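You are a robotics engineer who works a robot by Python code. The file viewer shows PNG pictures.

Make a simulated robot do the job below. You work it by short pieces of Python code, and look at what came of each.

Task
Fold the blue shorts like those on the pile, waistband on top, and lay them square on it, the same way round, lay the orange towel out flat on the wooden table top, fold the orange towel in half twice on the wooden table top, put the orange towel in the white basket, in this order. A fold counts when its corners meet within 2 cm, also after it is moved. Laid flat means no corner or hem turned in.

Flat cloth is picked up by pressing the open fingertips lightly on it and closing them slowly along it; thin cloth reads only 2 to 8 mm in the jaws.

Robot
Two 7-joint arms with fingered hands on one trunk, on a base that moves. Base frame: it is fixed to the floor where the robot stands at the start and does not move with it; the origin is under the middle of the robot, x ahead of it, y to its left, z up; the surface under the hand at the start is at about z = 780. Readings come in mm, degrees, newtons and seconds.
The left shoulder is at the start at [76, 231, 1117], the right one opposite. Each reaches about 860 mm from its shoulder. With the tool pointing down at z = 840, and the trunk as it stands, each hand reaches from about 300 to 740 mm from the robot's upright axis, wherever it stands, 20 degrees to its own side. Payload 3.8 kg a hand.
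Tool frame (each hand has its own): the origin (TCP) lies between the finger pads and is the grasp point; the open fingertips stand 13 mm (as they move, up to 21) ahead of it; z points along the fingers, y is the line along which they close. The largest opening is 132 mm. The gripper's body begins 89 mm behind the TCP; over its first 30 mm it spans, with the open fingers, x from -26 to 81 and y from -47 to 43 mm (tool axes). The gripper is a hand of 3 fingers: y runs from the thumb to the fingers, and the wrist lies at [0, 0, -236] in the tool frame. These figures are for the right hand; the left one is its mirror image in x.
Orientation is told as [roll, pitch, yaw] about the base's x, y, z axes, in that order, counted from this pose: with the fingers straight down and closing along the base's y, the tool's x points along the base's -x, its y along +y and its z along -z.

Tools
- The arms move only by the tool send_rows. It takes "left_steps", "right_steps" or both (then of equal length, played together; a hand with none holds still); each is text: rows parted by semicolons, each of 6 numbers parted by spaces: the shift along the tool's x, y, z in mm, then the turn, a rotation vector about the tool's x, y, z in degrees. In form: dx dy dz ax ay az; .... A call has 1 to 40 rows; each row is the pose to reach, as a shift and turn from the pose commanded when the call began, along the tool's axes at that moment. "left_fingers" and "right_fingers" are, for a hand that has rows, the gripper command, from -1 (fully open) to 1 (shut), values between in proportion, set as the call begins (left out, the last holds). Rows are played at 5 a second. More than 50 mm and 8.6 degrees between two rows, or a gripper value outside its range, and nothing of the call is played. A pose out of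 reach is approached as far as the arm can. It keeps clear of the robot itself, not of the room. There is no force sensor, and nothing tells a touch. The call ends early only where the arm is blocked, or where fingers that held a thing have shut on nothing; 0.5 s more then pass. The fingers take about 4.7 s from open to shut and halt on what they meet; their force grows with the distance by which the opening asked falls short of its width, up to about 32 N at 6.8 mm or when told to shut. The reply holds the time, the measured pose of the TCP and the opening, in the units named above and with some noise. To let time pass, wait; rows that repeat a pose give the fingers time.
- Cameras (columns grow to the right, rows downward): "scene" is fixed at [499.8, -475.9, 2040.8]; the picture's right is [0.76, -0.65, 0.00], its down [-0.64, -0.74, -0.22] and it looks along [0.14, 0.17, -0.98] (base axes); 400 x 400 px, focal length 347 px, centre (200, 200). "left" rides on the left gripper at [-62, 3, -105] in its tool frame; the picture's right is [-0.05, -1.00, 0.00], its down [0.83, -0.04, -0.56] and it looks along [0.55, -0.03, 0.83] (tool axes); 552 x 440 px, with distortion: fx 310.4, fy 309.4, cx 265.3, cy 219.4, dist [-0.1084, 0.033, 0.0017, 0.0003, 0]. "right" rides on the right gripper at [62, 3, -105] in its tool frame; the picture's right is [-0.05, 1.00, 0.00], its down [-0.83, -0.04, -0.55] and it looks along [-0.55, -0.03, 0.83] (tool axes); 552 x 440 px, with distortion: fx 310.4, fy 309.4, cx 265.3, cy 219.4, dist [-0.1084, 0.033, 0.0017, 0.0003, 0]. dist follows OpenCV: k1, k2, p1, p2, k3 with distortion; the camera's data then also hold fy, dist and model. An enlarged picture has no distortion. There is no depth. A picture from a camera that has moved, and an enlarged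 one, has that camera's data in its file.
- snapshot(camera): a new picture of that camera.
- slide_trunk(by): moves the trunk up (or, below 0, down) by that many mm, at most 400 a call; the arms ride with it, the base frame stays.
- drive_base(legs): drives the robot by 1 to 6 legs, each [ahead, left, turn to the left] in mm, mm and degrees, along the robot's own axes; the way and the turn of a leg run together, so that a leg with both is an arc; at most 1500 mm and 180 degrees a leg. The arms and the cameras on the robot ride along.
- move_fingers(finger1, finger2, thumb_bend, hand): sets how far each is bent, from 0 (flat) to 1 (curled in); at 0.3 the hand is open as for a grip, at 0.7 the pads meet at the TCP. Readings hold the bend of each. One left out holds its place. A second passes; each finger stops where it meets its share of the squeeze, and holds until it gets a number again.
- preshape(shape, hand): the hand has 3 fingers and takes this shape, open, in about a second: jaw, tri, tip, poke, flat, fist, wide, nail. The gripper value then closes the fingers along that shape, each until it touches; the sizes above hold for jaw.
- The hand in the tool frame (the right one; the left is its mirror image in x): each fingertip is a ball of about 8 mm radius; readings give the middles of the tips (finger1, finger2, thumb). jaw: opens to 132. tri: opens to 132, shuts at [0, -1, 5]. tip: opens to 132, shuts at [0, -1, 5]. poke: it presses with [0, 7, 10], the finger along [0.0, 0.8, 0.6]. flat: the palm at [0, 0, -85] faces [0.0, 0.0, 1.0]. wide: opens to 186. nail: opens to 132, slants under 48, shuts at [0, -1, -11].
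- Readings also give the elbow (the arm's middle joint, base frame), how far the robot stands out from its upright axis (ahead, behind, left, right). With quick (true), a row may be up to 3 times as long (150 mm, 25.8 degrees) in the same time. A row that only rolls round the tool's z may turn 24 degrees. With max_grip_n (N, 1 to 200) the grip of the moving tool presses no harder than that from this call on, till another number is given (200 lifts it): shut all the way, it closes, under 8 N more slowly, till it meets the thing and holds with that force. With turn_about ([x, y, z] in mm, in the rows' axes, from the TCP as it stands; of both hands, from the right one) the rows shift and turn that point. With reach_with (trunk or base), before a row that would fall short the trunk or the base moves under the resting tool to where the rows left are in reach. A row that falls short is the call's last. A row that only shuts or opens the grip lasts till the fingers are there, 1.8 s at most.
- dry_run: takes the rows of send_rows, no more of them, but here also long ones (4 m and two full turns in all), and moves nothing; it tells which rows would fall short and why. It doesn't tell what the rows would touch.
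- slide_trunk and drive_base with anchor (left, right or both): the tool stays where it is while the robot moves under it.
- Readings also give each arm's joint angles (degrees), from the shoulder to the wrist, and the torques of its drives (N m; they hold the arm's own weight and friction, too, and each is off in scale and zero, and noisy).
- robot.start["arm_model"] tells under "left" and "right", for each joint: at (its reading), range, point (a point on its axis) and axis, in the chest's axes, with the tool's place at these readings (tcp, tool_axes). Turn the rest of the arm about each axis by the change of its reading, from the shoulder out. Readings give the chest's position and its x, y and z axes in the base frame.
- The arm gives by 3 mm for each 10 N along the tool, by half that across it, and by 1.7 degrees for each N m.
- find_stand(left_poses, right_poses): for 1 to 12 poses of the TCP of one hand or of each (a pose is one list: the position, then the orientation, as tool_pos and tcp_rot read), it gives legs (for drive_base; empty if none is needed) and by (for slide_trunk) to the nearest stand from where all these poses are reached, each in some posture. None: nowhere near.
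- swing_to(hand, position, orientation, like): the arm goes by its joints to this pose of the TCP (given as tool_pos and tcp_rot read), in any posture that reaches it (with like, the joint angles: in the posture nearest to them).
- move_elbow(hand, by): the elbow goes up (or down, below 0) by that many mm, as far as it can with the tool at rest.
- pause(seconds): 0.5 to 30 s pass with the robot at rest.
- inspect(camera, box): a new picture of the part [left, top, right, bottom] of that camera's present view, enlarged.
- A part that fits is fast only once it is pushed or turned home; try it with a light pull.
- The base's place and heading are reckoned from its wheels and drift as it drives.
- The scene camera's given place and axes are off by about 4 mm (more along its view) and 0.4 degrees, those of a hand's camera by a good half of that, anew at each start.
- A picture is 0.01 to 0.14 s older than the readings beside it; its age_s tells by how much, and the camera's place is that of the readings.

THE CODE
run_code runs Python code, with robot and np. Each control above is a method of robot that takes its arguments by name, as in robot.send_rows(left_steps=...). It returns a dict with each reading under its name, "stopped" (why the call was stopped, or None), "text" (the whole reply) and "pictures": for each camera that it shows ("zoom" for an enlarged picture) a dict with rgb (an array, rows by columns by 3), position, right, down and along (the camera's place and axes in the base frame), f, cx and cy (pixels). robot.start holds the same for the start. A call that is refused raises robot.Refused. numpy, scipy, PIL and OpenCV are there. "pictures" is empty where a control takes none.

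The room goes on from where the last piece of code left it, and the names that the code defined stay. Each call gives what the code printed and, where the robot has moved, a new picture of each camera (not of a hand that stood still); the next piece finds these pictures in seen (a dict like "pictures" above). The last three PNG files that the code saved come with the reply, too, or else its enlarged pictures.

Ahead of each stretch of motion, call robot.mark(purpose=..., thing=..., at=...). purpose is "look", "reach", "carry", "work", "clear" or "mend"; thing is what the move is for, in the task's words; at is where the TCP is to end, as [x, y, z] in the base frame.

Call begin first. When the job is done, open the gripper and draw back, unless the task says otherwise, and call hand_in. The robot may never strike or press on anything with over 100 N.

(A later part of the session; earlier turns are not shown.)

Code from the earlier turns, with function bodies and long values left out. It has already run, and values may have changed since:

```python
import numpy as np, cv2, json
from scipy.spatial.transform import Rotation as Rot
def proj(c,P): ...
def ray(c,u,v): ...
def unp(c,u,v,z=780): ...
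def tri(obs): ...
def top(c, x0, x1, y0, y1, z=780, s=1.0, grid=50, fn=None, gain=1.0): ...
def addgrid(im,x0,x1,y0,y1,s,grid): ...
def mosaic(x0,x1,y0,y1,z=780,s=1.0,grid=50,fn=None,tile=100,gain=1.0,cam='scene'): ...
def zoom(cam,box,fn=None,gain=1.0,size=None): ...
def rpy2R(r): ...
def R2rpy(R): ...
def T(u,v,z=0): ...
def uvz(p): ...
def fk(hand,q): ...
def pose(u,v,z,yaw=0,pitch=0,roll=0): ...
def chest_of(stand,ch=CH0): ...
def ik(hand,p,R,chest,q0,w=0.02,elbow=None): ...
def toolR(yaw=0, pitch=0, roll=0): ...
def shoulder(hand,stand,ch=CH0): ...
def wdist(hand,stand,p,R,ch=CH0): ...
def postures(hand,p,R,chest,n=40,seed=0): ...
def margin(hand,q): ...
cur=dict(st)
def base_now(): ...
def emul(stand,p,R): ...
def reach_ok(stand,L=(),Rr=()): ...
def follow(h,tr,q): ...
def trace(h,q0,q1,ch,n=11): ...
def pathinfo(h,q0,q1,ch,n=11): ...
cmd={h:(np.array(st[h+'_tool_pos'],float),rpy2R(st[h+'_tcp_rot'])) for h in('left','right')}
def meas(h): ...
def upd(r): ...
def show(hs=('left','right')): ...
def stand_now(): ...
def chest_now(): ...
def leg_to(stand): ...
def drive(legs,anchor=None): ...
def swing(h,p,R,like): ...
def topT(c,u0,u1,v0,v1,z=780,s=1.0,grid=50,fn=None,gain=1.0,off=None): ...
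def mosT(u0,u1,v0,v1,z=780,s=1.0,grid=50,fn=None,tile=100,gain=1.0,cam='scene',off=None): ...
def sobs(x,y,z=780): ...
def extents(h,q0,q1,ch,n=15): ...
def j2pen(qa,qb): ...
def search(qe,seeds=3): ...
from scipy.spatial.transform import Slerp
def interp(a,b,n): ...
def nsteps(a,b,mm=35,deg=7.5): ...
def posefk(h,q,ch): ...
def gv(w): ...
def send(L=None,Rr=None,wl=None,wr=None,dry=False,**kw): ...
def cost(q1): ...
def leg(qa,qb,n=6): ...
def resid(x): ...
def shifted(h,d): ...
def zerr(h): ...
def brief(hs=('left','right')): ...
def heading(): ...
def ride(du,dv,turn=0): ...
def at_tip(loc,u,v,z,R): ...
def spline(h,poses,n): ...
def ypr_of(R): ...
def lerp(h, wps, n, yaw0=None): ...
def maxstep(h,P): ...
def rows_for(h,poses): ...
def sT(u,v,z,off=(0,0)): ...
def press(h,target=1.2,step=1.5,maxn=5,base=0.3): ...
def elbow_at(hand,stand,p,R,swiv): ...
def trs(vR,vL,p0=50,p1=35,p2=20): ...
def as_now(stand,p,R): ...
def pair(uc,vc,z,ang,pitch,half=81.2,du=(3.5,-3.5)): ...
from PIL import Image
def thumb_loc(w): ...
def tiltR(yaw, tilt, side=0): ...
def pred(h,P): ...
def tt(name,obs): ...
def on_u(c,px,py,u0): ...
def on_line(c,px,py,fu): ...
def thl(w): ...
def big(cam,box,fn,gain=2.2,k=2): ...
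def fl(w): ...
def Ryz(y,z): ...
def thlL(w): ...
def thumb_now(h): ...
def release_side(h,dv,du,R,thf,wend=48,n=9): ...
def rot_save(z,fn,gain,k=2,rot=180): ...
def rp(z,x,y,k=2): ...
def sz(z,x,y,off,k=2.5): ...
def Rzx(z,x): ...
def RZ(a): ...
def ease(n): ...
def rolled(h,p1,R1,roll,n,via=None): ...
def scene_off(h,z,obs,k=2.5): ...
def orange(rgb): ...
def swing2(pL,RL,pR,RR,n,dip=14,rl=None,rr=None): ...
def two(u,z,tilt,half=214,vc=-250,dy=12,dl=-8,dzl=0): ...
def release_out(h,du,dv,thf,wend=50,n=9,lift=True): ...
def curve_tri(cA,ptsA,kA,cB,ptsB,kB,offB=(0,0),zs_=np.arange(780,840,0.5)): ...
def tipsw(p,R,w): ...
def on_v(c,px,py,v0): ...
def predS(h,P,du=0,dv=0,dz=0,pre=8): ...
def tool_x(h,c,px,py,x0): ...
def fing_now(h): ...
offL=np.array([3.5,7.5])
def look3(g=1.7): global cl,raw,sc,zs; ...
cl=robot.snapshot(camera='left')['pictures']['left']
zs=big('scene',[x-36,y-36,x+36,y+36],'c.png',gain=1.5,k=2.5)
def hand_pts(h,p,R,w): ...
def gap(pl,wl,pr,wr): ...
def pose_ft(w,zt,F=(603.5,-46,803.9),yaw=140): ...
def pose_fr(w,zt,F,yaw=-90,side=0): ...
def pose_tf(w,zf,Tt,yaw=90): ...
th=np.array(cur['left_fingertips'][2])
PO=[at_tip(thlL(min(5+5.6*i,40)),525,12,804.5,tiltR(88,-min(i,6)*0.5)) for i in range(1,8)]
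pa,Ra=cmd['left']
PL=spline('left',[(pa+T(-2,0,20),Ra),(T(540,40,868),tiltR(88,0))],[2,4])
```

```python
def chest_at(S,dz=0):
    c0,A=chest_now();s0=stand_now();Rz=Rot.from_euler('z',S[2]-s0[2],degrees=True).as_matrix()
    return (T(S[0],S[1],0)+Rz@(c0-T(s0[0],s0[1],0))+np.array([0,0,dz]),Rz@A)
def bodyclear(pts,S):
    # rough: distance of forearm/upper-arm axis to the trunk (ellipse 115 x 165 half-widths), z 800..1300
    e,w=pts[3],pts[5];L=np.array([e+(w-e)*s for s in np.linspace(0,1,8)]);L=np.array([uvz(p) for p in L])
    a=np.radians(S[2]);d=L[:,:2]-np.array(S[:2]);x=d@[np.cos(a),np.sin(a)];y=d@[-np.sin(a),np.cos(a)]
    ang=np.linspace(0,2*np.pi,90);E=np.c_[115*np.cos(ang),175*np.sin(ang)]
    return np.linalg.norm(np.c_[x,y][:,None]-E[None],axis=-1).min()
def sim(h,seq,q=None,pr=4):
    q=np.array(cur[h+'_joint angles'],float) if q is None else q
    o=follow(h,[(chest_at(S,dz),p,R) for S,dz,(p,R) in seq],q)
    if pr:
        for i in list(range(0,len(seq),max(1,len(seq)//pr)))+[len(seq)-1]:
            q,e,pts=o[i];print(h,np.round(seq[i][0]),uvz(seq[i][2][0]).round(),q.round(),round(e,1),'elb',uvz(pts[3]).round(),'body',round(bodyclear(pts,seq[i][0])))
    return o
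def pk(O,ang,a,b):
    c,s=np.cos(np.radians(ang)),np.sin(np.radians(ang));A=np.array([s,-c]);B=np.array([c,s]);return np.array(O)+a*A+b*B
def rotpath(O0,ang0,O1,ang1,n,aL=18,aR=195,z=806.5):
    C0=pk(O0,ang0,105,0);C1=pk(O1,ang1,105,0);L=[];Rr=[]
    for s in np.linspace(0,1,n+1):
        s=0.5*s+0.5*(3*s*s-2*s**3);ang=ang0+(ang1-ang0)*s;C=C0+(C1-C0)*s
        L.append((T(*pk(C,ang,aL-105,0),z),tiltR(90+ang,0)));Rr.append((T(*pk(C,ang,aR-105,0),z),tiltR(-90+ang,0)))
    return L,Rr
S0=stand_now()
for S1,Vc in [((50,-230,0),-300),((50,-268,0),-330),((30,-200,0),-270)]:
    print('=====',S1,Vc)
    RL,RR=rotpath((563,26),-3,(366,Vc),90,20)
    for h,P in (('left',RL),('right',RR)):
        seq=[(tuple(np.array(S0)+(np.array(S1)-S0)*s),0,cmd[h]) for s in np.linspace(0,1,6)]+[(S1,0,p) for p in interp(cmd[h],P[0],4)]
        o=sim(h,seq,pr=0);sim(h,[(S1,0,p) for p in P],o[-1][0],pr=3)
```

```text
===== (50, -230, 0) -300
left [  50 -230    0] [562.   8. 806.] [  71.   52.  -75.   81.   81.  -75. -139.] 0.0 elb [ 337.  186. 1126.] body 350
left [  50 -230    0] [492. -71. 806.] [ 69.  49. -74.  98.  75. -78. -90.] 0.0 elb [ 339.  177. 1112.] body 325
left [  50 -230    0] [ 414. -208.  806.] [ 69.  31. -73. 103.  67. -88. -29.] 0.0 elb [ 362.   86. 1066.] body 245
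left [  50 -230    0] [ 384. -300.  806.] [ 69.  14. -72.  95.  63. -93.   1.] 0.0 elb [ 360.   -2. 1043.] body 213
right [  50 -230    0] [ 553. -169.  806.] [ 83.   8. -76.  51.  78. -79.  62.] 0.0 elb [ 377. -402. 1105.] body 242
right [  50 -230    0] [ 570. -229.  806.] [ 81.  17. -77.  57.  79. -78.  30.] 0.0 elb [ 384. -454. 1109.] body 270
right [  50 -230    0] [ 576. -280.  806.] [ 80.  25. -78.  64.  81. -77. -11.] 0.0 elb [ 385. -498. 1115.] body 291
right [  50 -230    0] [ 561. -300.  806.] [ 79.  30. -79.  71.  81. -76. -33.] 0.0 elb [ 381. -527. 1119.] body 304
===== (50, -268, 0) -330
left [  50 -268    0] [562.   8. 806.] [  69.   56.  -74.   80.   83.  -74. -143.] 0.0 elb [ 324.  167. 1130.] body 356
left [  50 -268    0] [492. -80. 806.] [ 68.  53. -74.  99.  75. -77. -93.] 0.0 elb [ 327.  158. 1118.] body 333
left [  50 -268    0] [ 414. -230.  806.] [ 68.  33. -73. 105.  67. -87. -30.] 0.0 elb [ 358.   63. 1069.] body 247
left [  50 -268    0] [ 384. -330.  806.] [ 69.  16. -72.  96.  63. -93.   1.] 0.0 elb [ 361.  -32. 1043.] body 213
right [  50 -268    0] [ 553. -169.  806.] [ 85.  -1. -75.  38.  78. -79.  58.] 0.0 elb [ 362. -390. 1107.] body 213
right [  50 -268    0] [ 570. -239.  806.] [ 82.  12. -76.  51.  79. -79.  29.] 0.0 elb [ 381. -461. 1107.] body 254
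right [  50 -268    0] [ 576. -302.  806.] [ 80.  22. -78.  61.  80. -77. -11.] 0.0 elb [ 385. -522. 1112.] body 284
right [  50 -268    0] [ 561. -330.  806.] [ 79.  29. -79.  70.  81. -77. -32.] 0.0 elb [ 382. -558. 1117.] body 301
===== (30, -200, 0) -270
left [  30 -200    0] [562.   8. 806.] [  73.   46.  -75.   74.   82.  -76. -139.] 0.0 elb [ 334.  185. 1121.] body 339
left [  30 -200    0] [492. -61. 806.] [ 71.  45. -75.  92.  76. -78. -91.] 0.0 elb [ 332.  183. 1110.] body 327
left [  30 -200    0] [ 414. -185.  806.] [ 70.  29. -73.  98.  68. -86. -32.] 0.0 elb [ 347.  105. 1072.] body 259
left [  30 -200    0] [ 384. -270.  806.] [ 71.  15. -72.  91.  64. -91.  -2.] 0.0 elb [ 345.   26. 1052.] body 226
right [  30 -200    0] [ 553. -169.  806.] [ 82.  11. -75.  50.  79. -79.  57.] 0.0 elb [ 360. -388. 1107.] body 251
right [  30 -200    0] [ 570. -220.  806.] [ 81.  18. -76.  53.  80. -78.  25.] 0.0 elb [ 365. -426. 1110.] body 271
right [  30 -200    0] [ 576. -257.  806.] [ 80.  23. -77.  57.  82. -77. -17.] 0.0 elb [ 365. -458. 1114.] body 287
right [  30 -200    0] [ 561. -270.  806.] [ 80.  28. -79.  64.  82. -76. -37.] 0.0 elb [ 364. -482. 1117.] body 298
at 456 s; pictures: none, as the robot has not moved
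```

```python
def smooth(poses,ns):
    from scipy.interpolate import PchipInterpolator
    P=np.array([p[0] for p in poses]);k=np.r_[0,np.cumsum(ns)];t=np.arange(0,k[-1]+1)
    return list(zip(PchipInterpolator(k,P)(t),Slerp(k,Rot.from_matrix([p[1] for p in poses]))(t).as_matrix()))
S1=(0,-165,0);Vc=-295
RL,RR=rotpath((563,26),-3,(366,Vc),90,20)
qs={}
for h,P in (('left',RL),('right',RR)):
    seq=[(tuple(np.array(S0)+(np.array(S1)-S0)*s),0,cmd[h]) for s in np.linspace(0,1,6)]+[(S1,0,p) for p in interp(cmd[h],P[0],4)]
    o=sim(h,seq,pr=2);o=sim(h,[(S1,0,p) for p in P],o[-1][0],pr=3);qs[h]=o[-1][0]
fR=lambda w:np.array([0,w/2+7.5,4.8])
P=smooth([RR[-1],(T(520,Vc-30,880),tiltR(30,10)),(T(370,Vc,850),tiltR(90,40)),at_tip(fR(70),335,Vc,755,tiltR(90,48)),at_tip(fR(10),345,Vc,782,tiltR(90,45)),(T(430,Vc,930),tiltR(90,40)),(T(540,Vc-30,1095),tiltR(85,50))],[5,8,5,4,5,5])
o=sim('right',[(S1,0,p) for p in P],qs['right'],pr=10);qc=o[-1][0];Pc=P[-1]
print('--- basket')
Vb=-772
def laypath(Uf,yaw=85):
    dv=np.tan(np.radians(yaw-90))
    K=[(Uf-22,1095,60),(Uf-22,1000,58),(Uf-70,935,48),(Uf-130,872,35),(Uf-196,815,18)]
    return smooth([(T(u,Vb+(u-870)*dv,z),tiltR(yaw,t)) for u,z,t in K],[3,3,3,3])
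res=[]
for v0 in (-300,-350,-400,-450):
  for hd in (-10,0,8):
    S2=(190,v0,hd)
    P=laypath(985)
    Rz=Rot.from_euler('z',hd,degrees=True).as_matrix();pc=(T(S2[0],S2[1])+Rz@(Pc[0]-T(S1[0],S1[1])),Rz@Pc[1])
    PP=interp(pc,P[0],6)+P
    o=sim('right',[(S2,0,p) for p in PP],qc,pr=0)
    print(S2,'err',round(max(e for q,e,p in o),1),'elb v',round(min(uvz(p[3])[1] for q,e,p in o)),'elb z',round(min(p[3][2] for q,e,p in o)),round(max(p[3][2] for q,e,p in o)),'q4',round(min(q[3] for q,e,p in o)))
```

```text
left [ 185. -268.    0.] [540.  40. 868.] [  64.   82.  -72.  122.   82.  -73. -126.] 0.0 elb [ 357.  259. 1195.] body 328
left [   0. -165.    0.] [540.  40. 868.] [  78.   48.  -73.   76.   85.  -81. -138.] 0.0 elb [ 308.  223. 1152.] body 344
left [   0 -165    0] [562.   8. 806.] [  76.   37.  -75.   62.   82.  -76. -143.] 0.0 elb [ 323.  172. 1117.] body 321
left [   0 -165    0] [562.   8. 806.] [  76.   37.  -75.   62.   82.  -76. -143.] 0.0 elb [ 323.  172. 1117.] body 321
left [   0 -165    0] [492. -69. 806.] [ 75.  36. -75.  80.  77. -79. -94.] 0.0 elb [ 322.  168. 1108.] body 317
left [   0 -165    0] [ 414. -204.  806.] [ 75.  19. -74.  84.  70. -85. -36.] 0.0 elb [ 327.   80. 1080.] body 263
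left [   0 -165    0] [ 384. -295.  806.] [ 77.   4. -73.  72.  67. -87.  -9.] 0.0 elb [ 313.   -6. 1071.] body 222
right [ 185. -268.    0.] [ 545. -190.  860.] [ 84.  18. -79.  99.  69. -87.  96.] 0.0 elb [ 524. -488. 1123.] body 215
right [   0. -165.    0.] [ 545. -190.  860.] [ 84.  26. -75.  70.  75. -78.  59.] 0.0 elb [ 340. -432. 1138.] body 295
right [   0 -165    0] [ 553. -169.  806.] [ 82.  12. -74.  43.  80. -78.  49.] 0.0 elb [ 332. -359. 1109.] body 255
right [   0 -165    0] [ 553. -169.  806.] [ 82.  12. -74.  43.  80. -78.  49.] 0.0 elb [ 332. -359. 1109.] body 255
right [   0 -165    0] [ 570. -228.  806.] [ 81.  19. -75.  46.  81. -77.  16.] 0.0 elb [ 335. -400. 1112.] body 276
right [   0 -165    0] [ 576. -276.  806.] [ 80.  26. -76.  50.  83. -77. -26.] 0.0 elb [ 334. -437. 1115.] body 293
right [   0 -165    0] [ 561. -295.  806.] [ 78.  31. -77.  59.  83. -76. -47.] 0.0 elb [ 330. -469. 1117.] body 307
right [   0 -165    0] [ 561. -295.  806.] [ 78.  31. -77.  59.  83. -76. -47.] 0.0 elb [ 330. -469. 1117.] body 307
right [   0 -165    0] [ 541. -318.  865.] [ 83.  40. -78.  75.  81. -82. -55.] 0.0 elb [ 327. -506. 1157.] body 327
right [   0 -165    0] [ 505. -325.  879.] [ 84.  46. -82.  94.  74. -82. -60.] 0.0 elb [ 317. -536. 1176.] body 329
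right [   0 -165    0] [ 437. -311.  871.] [ 83.  50. -88. 120.  54. -83. -56.] 0.0 elb [ 306. -557. 1175.] body 240
right [   0 -165    0] [ 378. -296.  856.] [  81.   48. -100.  136.   29.  -89.  -57.] 0.0 elb [ 305. -554. 1155.] body 141
right [   0 -165    0] [ 365. -295.  825.] [  76.   45. -109.  136.   12.  -91.  -57.] 0.0 elb [ 302. -549. 1121.] body 112
right [   0 -165    0] [ 360. -295.  790.] [  71.   41. -113.  131.    1.  -94.  -54.] 0.0 elb [ 295. -538. 1083.] body 94
right [   0 -165    0] [ 352. -295.  792.] [  71.   42. -112.  133.    3.  -94.  -55.] 0.0 elb [ 295. -540. 1087.] body 93
right [   0 -165    0] [ 370. -295.  829.] [  77.   46. -108.  136.   13.  -90.  -58.] 0.0 elb [ 302. -550. 1126.] body 117
right [   0 -165    0] [ 430. -295.  930.] [ 92.  56. -97. 136.  37. -80. -69.] 0.0 elb [ 297. -571. 1223.] body 183
right [   0 -165    0] [ 492. -308. 1025.] [101.  61. -91. 130.  47. -78. -77.] 0.0 elb [ 280. -582. 1277.] body 226
right [   0 -165    0] [ 540. -325. 1095.] [106.  64. -88. 122.  53. -76. -85.] 0.0 elb [ 267. -587. 1305.] body 265
--- basket
(190, -300, -10) err 25.9 elb v -777 elb z 1132 1296 q4 32
(190, -300, 0) err 0.1 elb v -775 elb z 1161 1297 q4 42
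(190, -300, 8) err 0.1 elb v -780 elb z 1191 1298 q4 57
(190, -350, -10) err 7.4 elb v -820 elb z 1143 1296 q4 29
(190, -350, 0) err 0.0 elb v -815 elb z 1172 1297 q4 52
(190, -350, 8) err 0.0 elb v -819 elb z 1199 1298 q4 65
(190, -400, -10) err 0.1 elb v -865 elb z 1144 1296 q4 34
(190, -400, 0) err 0.0 elb v -854 elb z 1177 1298 q4 59
(190, -400, 8) err 0.0 elb v -856 elb z 1201 1299 q4 71
(190, -450, -10) err 0.0 elb v -910 elb z 1148 1297 q4 41
(190, -450, 0) err 0.0 elb v -891 elb z 1177 1298 q4 62
(190, -450, 8) err 0.0 elb v -890 elb z 1198 1299 q4 74
at 456 s; pictures: none, as the robot has not moved
```

```python
def goto(S,anchor=None):
    s0=stand_now();du,dv,turn=S[0]-s0[0],S[1]-s0[1],S[2]-s0[2]
    Rb=Rot.from_euler('z',heading()+turn/2,degrees=True).as_matrix();w=Rb.T@T(du,dv)/np.sinc(np.radians(turn)/2/np.pi)
    kw=dict(anchor=anchor) if anchor else {}
    r=upd(robot.drive_base(legs=[[float(w[0]),float(w[1]),float(turn)]],**kw))
    for h in cmd: cmd[h]=meas(h)
    if r['stopped']: print(r['text'][:600])
    return r
robot.mark(purpose='reach',thing='orange towel',at=T(562,8,806).round().tolist())
goto((2,-165,0.3),anchor='both');show();print(stand_now());look3()
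```

```text
t 461.6 stopped None base [-17.6, -161.8, -6.5] chest [-34.2, -162.0, 1183.8]
left uvz [540.4  38.6 867.6] err [0. 0. 0.] 0.0 w 40.5 q [78.0, 48.0, -73.0, 77.0, 84.0, -81.0, -137.0] elb [ 310.  223. 1152.]
   tips [[-12.3, 29.0, 5.1], [11.5, 28.3, 4.8], [0.0, -28.8, 3.6]] tq [16.65, 5.91, 6.18, 1.53, -0.04, 0.03, 0.01]
right uvz [ 544.9 -190.8  859.8] err [0. 0. 0.] 0.0 w 0.0 q [83.0, 26.0, -75.0, 71.0, 74.0, -79.0, 60.0] elb [ 343. -434. 1136.]
   tips [[11.4, 0.6, 2.9], [-11.1, 1.2, 3.1], [0.4, 0.1, -2.3]] tq [20.35, 3.45, 5.53, 0.4, -0.02, 0.13, -0.02]
(np.float64(0.8294153277393683), np.float64(-162.75230281078703), 0.0)
at 462 s; pictures: scene, a.png, b.png, c.png
```

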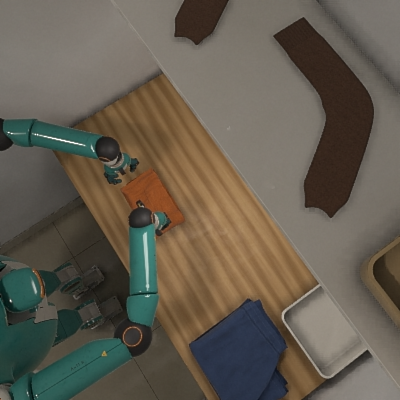

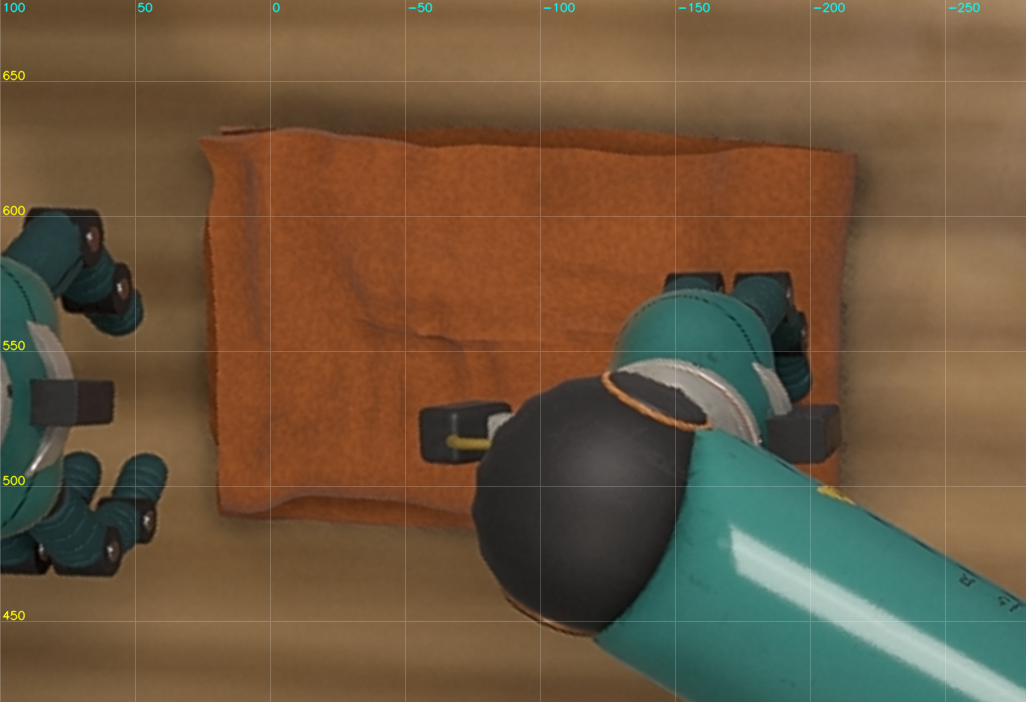

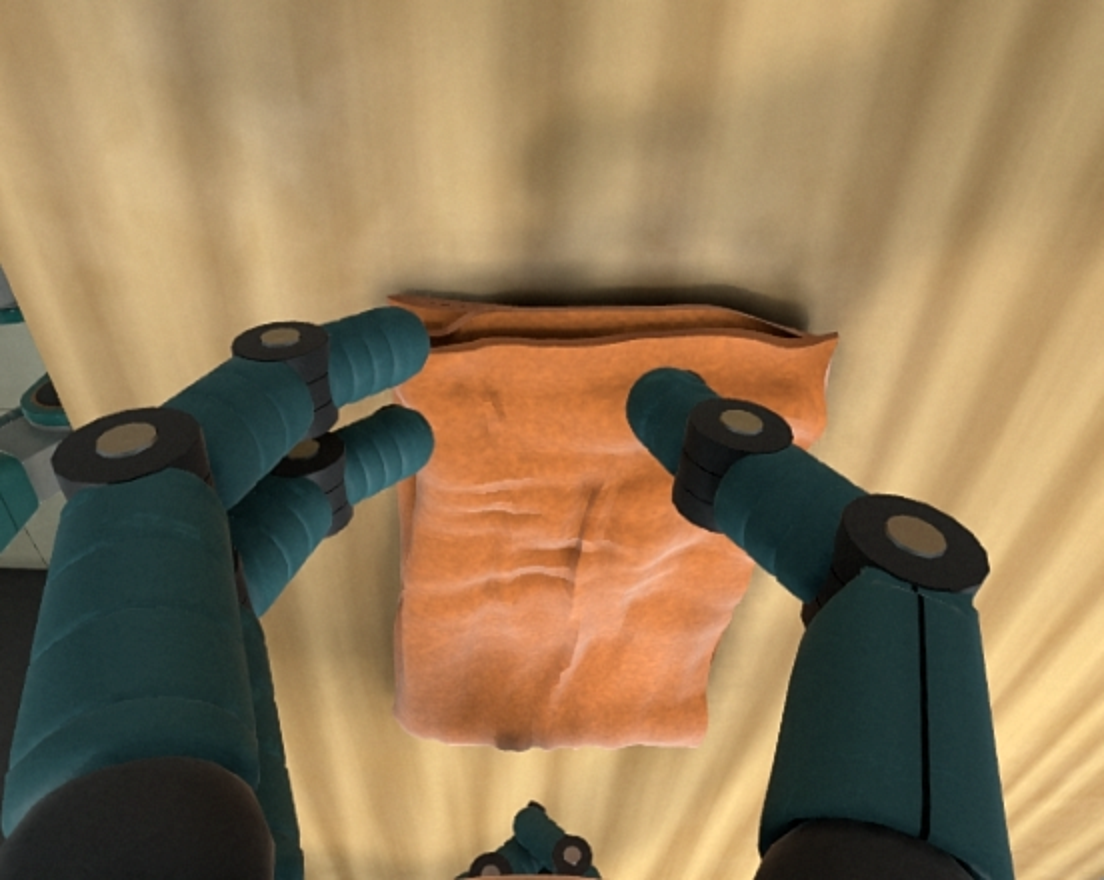

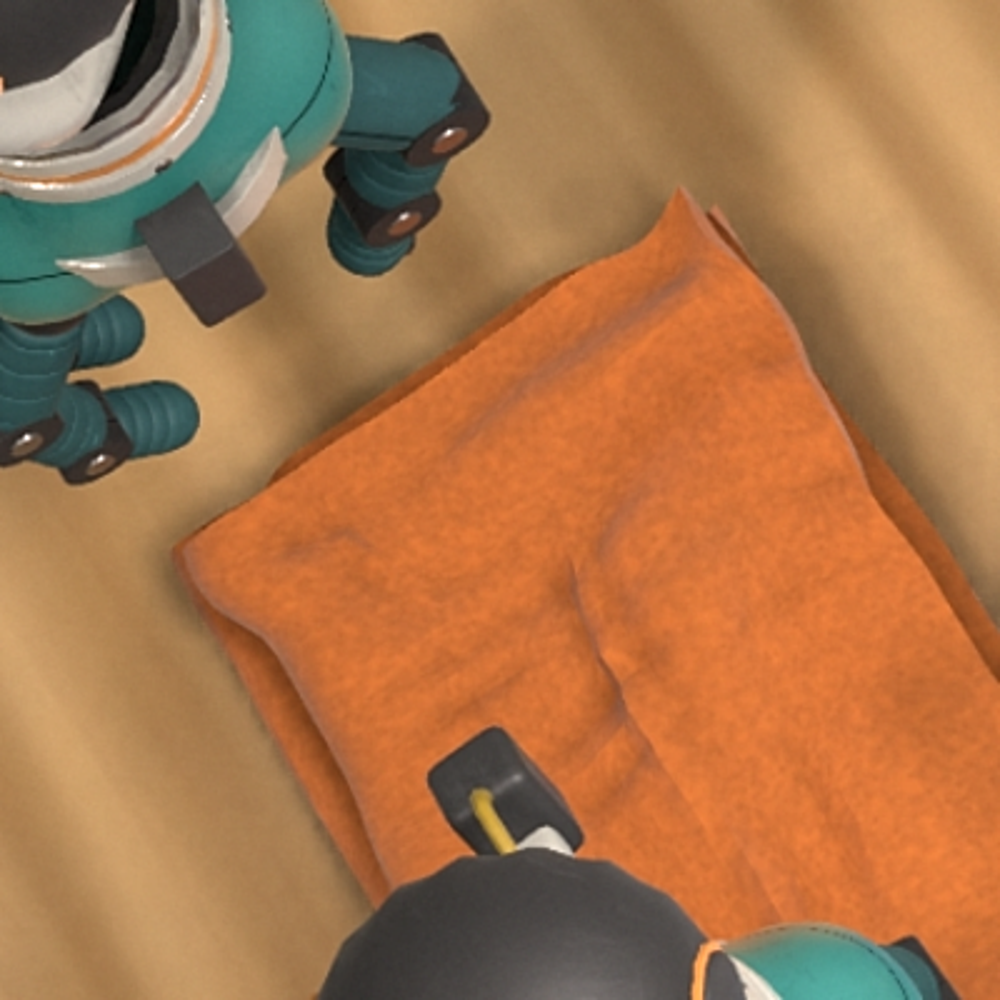

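```python
offL=(5.5,8.5);offR=(2,4.5)
gl=(T(566.5,8.5,808.5),tiltR(88,0));gr=(T(554,-170.5,808.5),tiltR(-93,0))
PL=spline('left',[(gl[0]+T(0,0,26),gl[1]),gl],[9,5]);PR=spline('right',[(gr[0]+T(0,0,26),gr[1]),gr],[10,4])
print(gap(gl,92,gr,80))
robot.mark(purpose='reach',thing='orange towel',at=gl[0].round().tolist())
send(L=PL,Rr=PR,wl=92,wr=80);show();look3()
```

```text
26.6
t 465.7 stopped None base [-17.6, -161.7, -6.5] chest [-34.4, -162.0, 1183.8]
left uvz [566.8   8.2 809.7] err [ 0.3 -0.3  1.2] 0.1 w 91.0 q [76.0, 36.0, -74.0, 61.0, 82.0, -77.0, -143.0] elb [ 325.  170. 1116.]
   tips [[-12.7, 52.8, 5.5], [11.5, 54.4, 5.3], [-0.7, -54.1, 5.2]] tq [16.68, 4.04, 4.86, 1.5, 0.0, -0.04, 0.04]
right uvz [ 554.4 -170.4  808.8] err [0.4 0.1 0.3] 0.4 w 80.1 q [82.0, 14.0, -73.0, 46.0, 78.0, -79.0, 51.0] elb [ 336. -367. 1108.]
   tips [[12.5, 48.6, 4.7], [-11.5, 48.8, 4.7], [0.4, -49.0, 5.0]] tq [19.63, 3.0, 3.61, 0.74, 0.13, 0.07, 0.01]
at 466 s; pictures: scene, right, left, a.png, b.png, c.png
```

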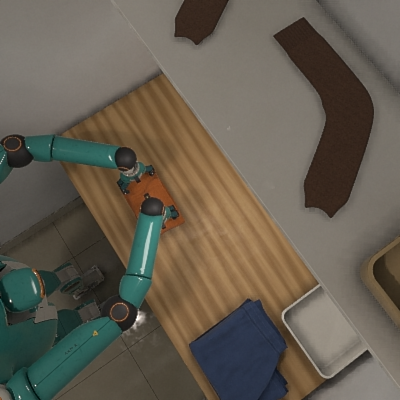

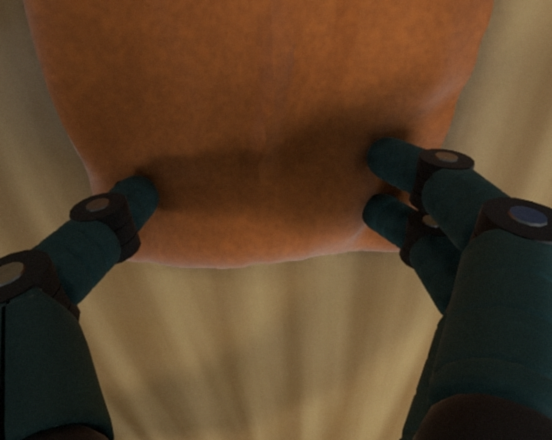

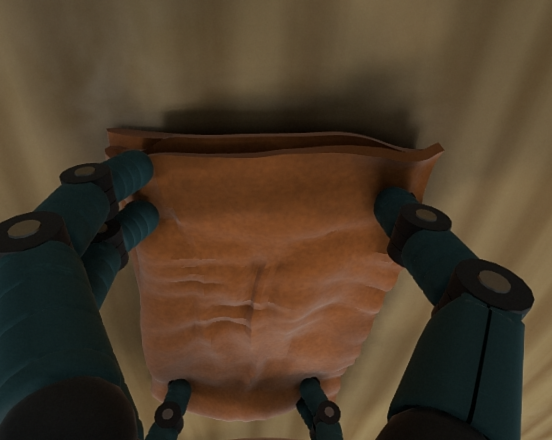

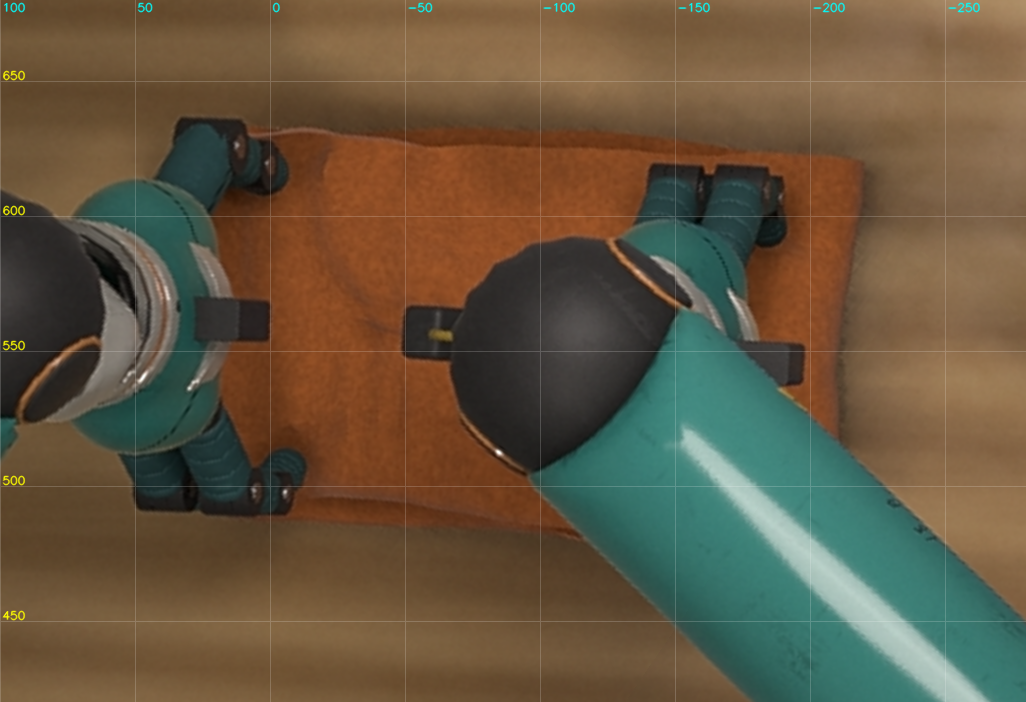

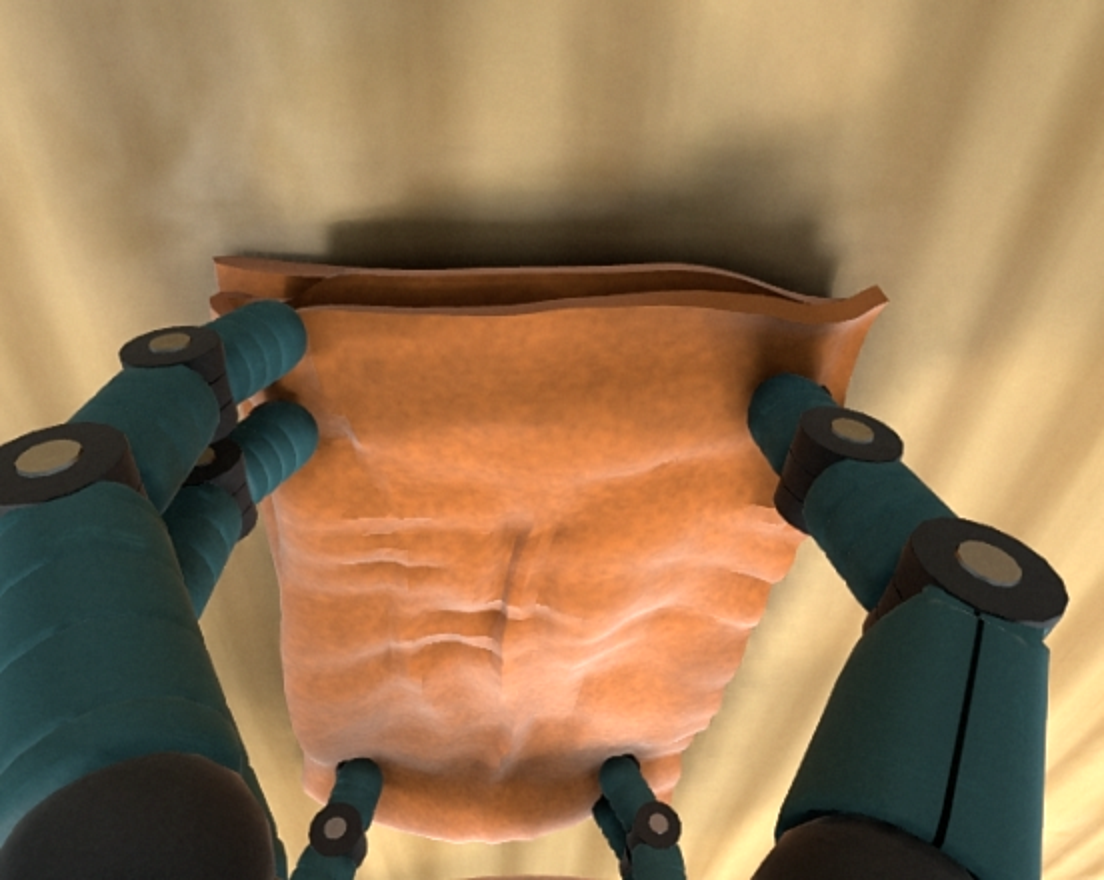

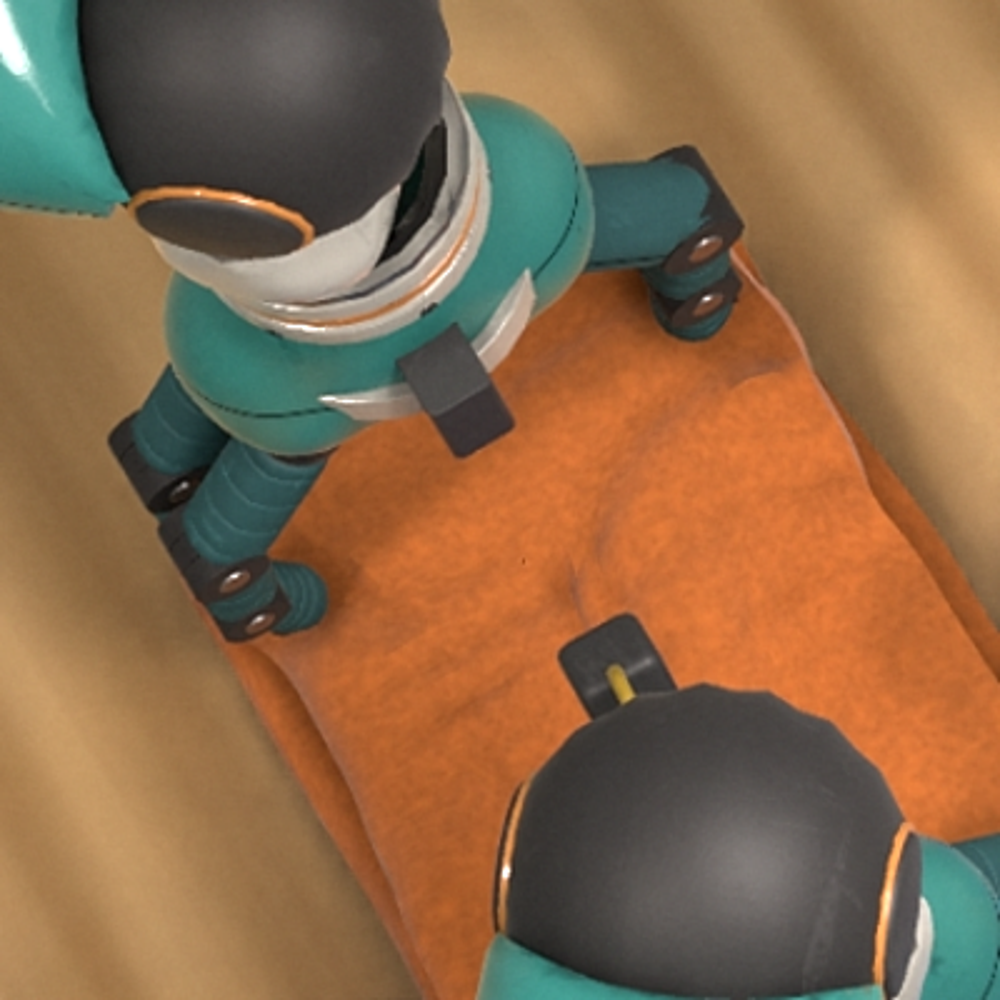

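```python
gl=(T(566.5,8.5,807.8),tiltR(88,-0.8));gr=(T(554,-170.5,806.5),tiltR(-93,0))
Vc=-292
def rigid(s):
    e=0.4*s+0.6*(3*s*s-2*s**3)
    C0=(gl[0]+gr[0])/2;Rf=Rot.from_euler('z',91.5,degrees=True).as_matrix()
    C1=T(384,Vc,gl[0][2])-Rf@(gl[0]-C0);Rz=Rot.from_euler('z',91.5*e,degrees=True).as_matrix();C=C0+(C1-C0)*e
    return (C+Rz@(gl[0]-C0),Rz@gl[1]),(C+Rz@(gr[0]-C0),Rz@gr[1])
NR=28
ROT=[rigid(i/NR) for i in range(NR+1)]
print(uvz(ROT[-1][0][0]).round(1),uvz(ROT[-1][1][0]).round(1),maxstep('left',[a for a,b in ROT]))
send(L=[a for a,b in ROT],Rr=[b for a,b in ROT],dry=True)
robot.mark(purpose='carry',thing='orange towel',at=ROT[-1][0][0].round().tolist())
send(L=[a for a,b in ROT[:9]],Rr=[b for a,b in ROT[:9]]);show()
raw=mosT(330,680,-420,80,z=795,s=2.0,fn='a.png')
```

```text
[ 384.  -292.   807.8] [ 563.3 -299.8  806.5] (np.float64(17.0), np.float64(4.2))
every row is in reach
left fingertips at the last pose, as now bent (base frame): [[330.0, -385.0, 803.0], [354.0, -389.0, 804.0], [356.0, -279.0, 802.0]]
right fingertips at the last pose, as now bent (base frame): [[521.0, -313.0, 802.0], [545.0, -316.0, 802.0], [519.0, -410.0, 803.0]]
t 468.0 stopped None base [-17.6, -161.7, -6.5] chest [-34.1, -161.8, 1183.5]
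left uvz [514.6 -45.  808.3] err [1.3 0.5 0.5] 0.5 w 92.4 q [75.0, 37.0, -75.0, 76.0, 79.0, -78.0, -107.0] elb [ 322.  173. 1112.]
   tips [[-11.5, 53.7, 5.7], [11.5, 54.4, 5.3], [-0.6, -55.4, 3.8]] tq [16.01, 3.18, 5.66, 1.86, 0.13, -0.04, 0.03]
right uvz [ 566.8 -215.9  806.9] err [-0.   0.8  0.4] 0.1 w 79.9 q [80.0, 19.0, -73.0, 48.0, 79.0, -79.0, 26.0] elb [ 338. -398. 1107.]
   tips [[12.5, 48.6, 4.7], [-11.5, 48.8, 4.7], [0.0, -49.1, 3.7]] tq [19.67, 3.76, 3.38, 0.17, -0.11, 0.05, 0.04]
at 468 s; pictures: scene, right, left, a.png
```

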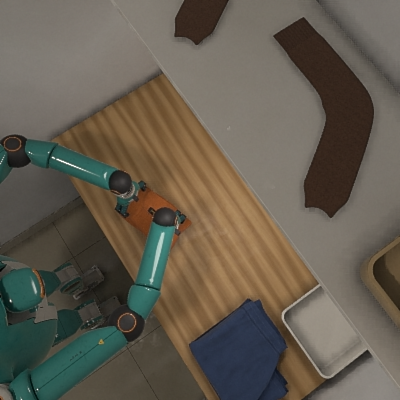

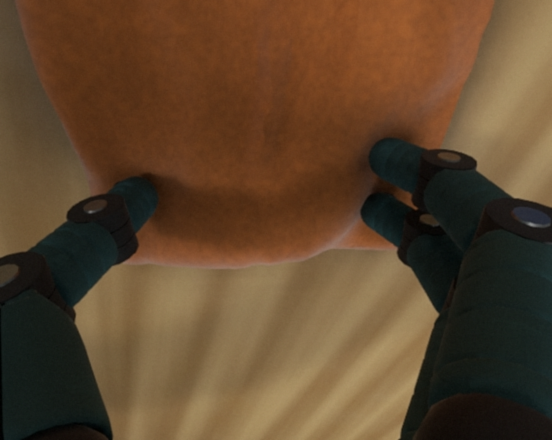

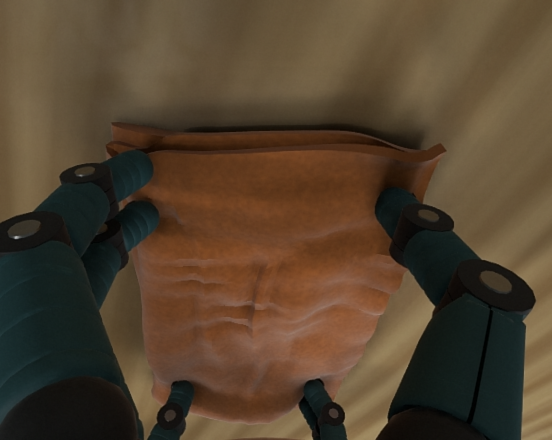

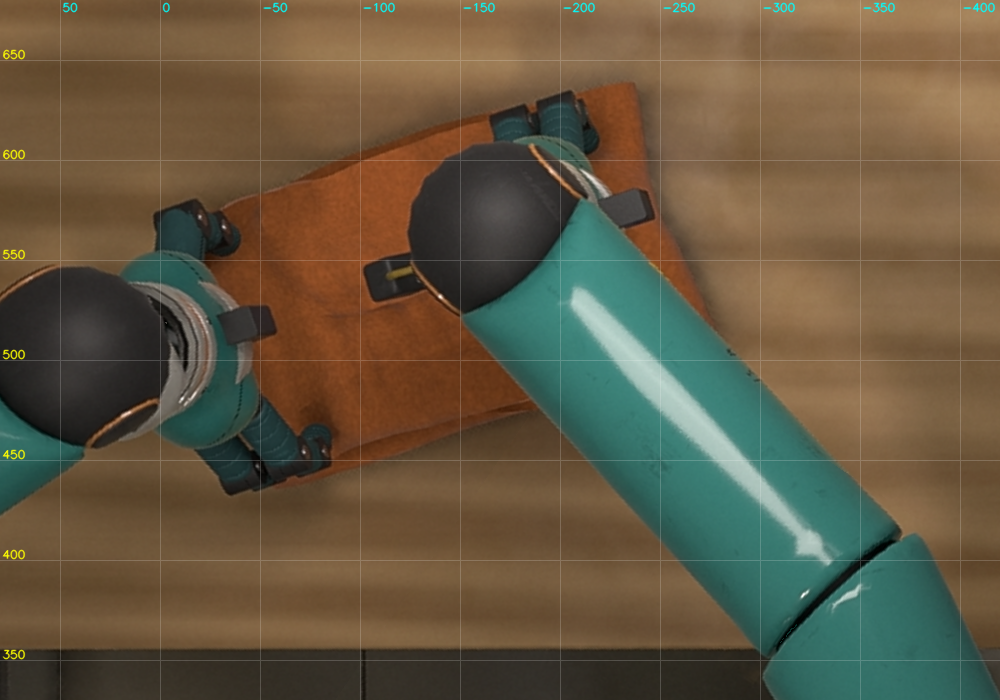

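```python
c_prev=cl
c_now=robot.snapshot(camera='left')['pictures']['left']
im=np.concatenate([c_prev['rgb'][105:215,85:465],c_now['rgb'][105:215,85:465]],0)
Image.fromarray(np.clip(im*2.4,0,255).astype(np.uint8)).resize((1140,660),Image.BICUBIC).save('d.png')
```

```text
at 468 s; pictures: d.png
```

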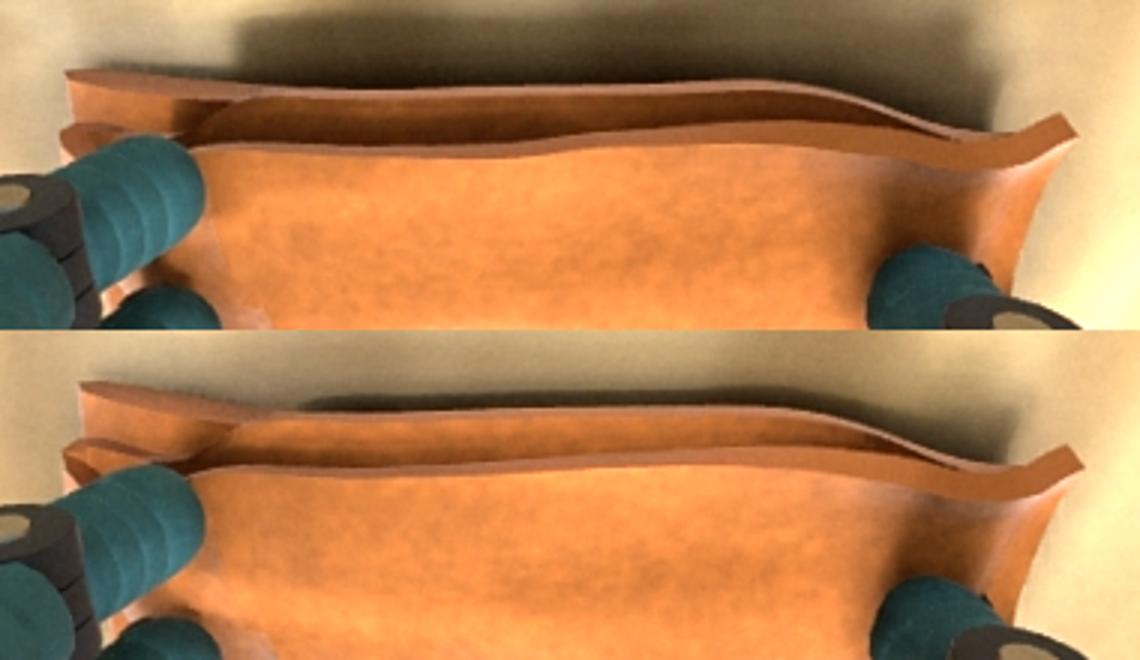

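```python
dn=lambda P,d:(P[0]+np.array([0,0,d]),P[1])
send(L=[dn(a,-0.6) for a,b in ROT[9:20]],Rr=[dn(b,-0.6) for a,b in ROT[9:20]]);show()
raw=mosT(330,680,-420,80,z=795,s=2.0,fn='a.png')
c_now=robot.snapshot(camera='left')['pictures']['left']
im=np.concatenate([c_prev['rgb'][105:215,85:465],c_now['rgb'][105:215,85:465]],0)
Image.fromarray(np.clip(im*2.4,0,255).astype(np.uint8)).resize((1140,660),Image.BICUBIC).save('d.png')
```

```text
t 470.7 stopped None base [-17.6, -161.8, -6.5] chest [-34.6, -161.8, 1183.9]
left uvz [ 418.4 -195.3  807.7] err [ 0.5 -0.   0.5] 0.4 w 91.0 q [75.0, 21.0, -74.0, 85.0, 70.0, -84.0, -38.0] elb [ 328.   90. 1080.]
   tips [[-12.0, 53.7, 5.4], [11.5, 54.4, 5.3], [0.2, -54.7, 3.3]] tq [15.5, 0.57, 5.68, 3.01, 0.14, 0.15, -0.01]
right uvz [ 577.6 -278.8  806.4] err [ 0.7 -0.3  0.5] 0.2 w 79.3 q [79.0, 26.0, -74.0, 51.0, 81.0, -77.0, -23.0] elb [ 336. -442. 1112.]
   tips [[12.5, 48.6, 4.7], [-11.3, 47.6, 4.0], [0.3, -48.9, 3.0]] tq [20.45, 3.5, 3.71, -0.1, -0.05, 0.08, 0.02]
at 471 s; pictures: scene, right, left, a.png, d.png
```

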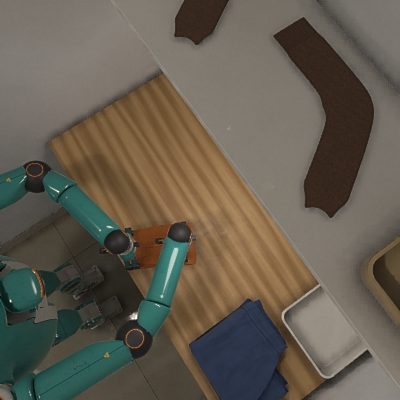

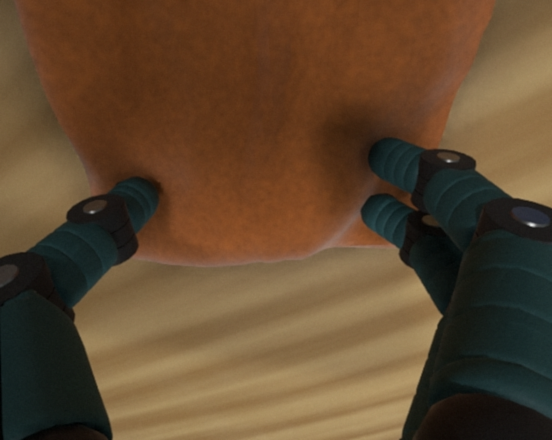

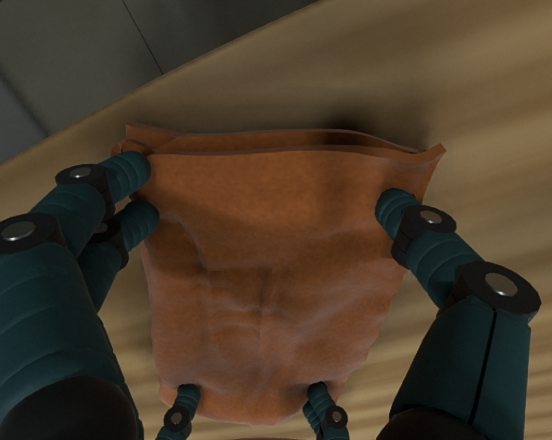

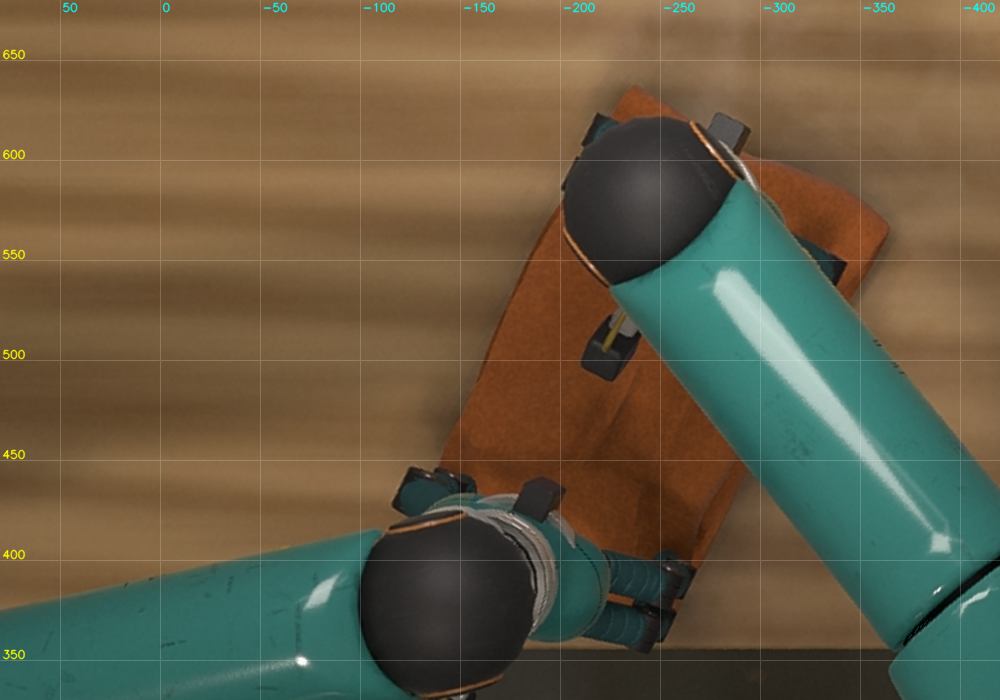

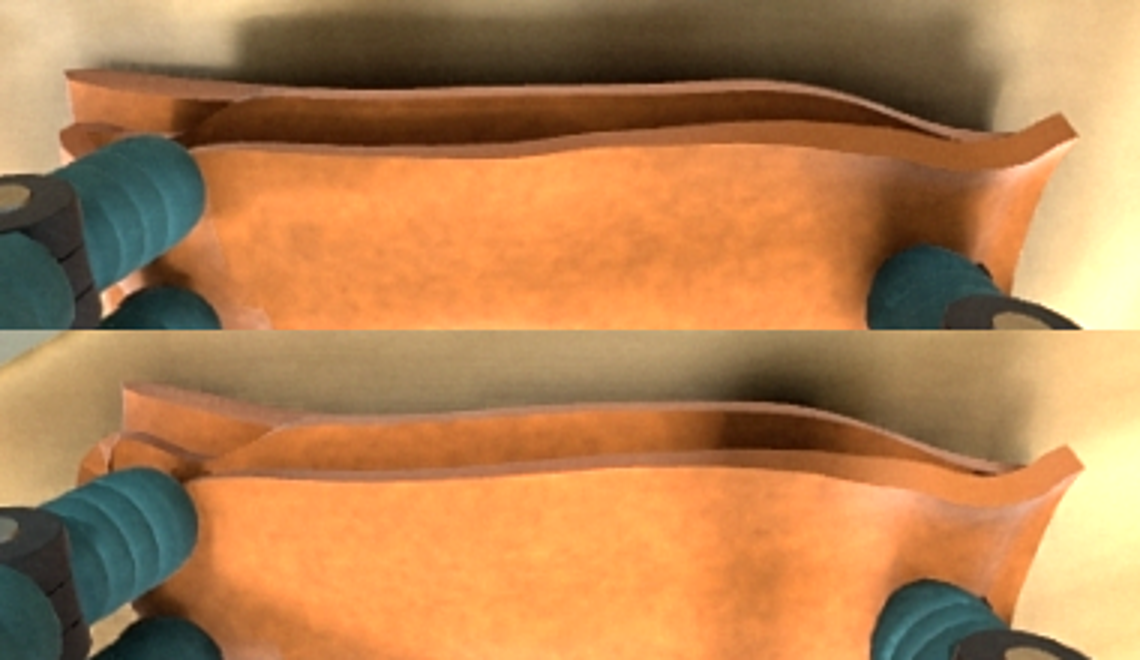

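```python
rest=[]
for i,(a,b) in enumerate(ROT[20:]):
    d=T(0,20*(i+1)/9,-0.6);rest.append(((a[0]+d,a[1]),(b[0]+d,b[1])))
robot.mark(purpose='carry',thing='orange towel',at=rest[-1][0][0].round().tolist())
send(L=[a for a,b in rest],Rr=[b for a,b in rest]);show()
raw=mosT(310,640,-420,-120,z=795,s=3.0,fn='a.png')
c_now=robot.snapshot(camera='left')['pictures']['left']
im=np.concatenate([c_prev['rgb'][105:215,85:465],c_now['rgb'][105:215,85:465]],0)
Image.fromarray(np.clip(im*2.4,0,255).astype(np.uint8)).resize((1140,660),Image.BICUBIC).save('d.png')
```

```text
t 473.0 stopped None base [-17.6, -161.8, -6.5] chest [-34.5, -161.9, 1183.9]
left uvz [ 384.8 -271.8  807.4] err [0.8 0.2 0.2] 0.2 w 91.4 q [76.0, 9.0, -73.0, 78.0, 67.0, -87.0, -8.0] elb [ 320.   22. 1069.]
   tips [[-12.0, 53.7, 5.4], [11.5, 54.4, 5.3], [0.0, -55.0, 3.7]] tq [14.92, -0.56, 5.44, 3.67, 0.19, 0.08, 0.15]
right uvz [ 564.  -279.9  806.5] err [ 0.7 -0.   0.6] 0.4 w 80.0 q [79.0, 30.0, -76.0, 58.0, 82.0, -76.0, -44.0] elb [ 335. -459. 1116.]
   tips [[12.5, 48.6, 4.7], [-12.4, 48.0, 4.6], [0.5, -49.8, 4.3]] tq [19.44, 3.43, 4.08, 0.13, 0.12, 0.11, -0.01]
at 473 s; pictures: scene, right, left, a.png, d.png
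```

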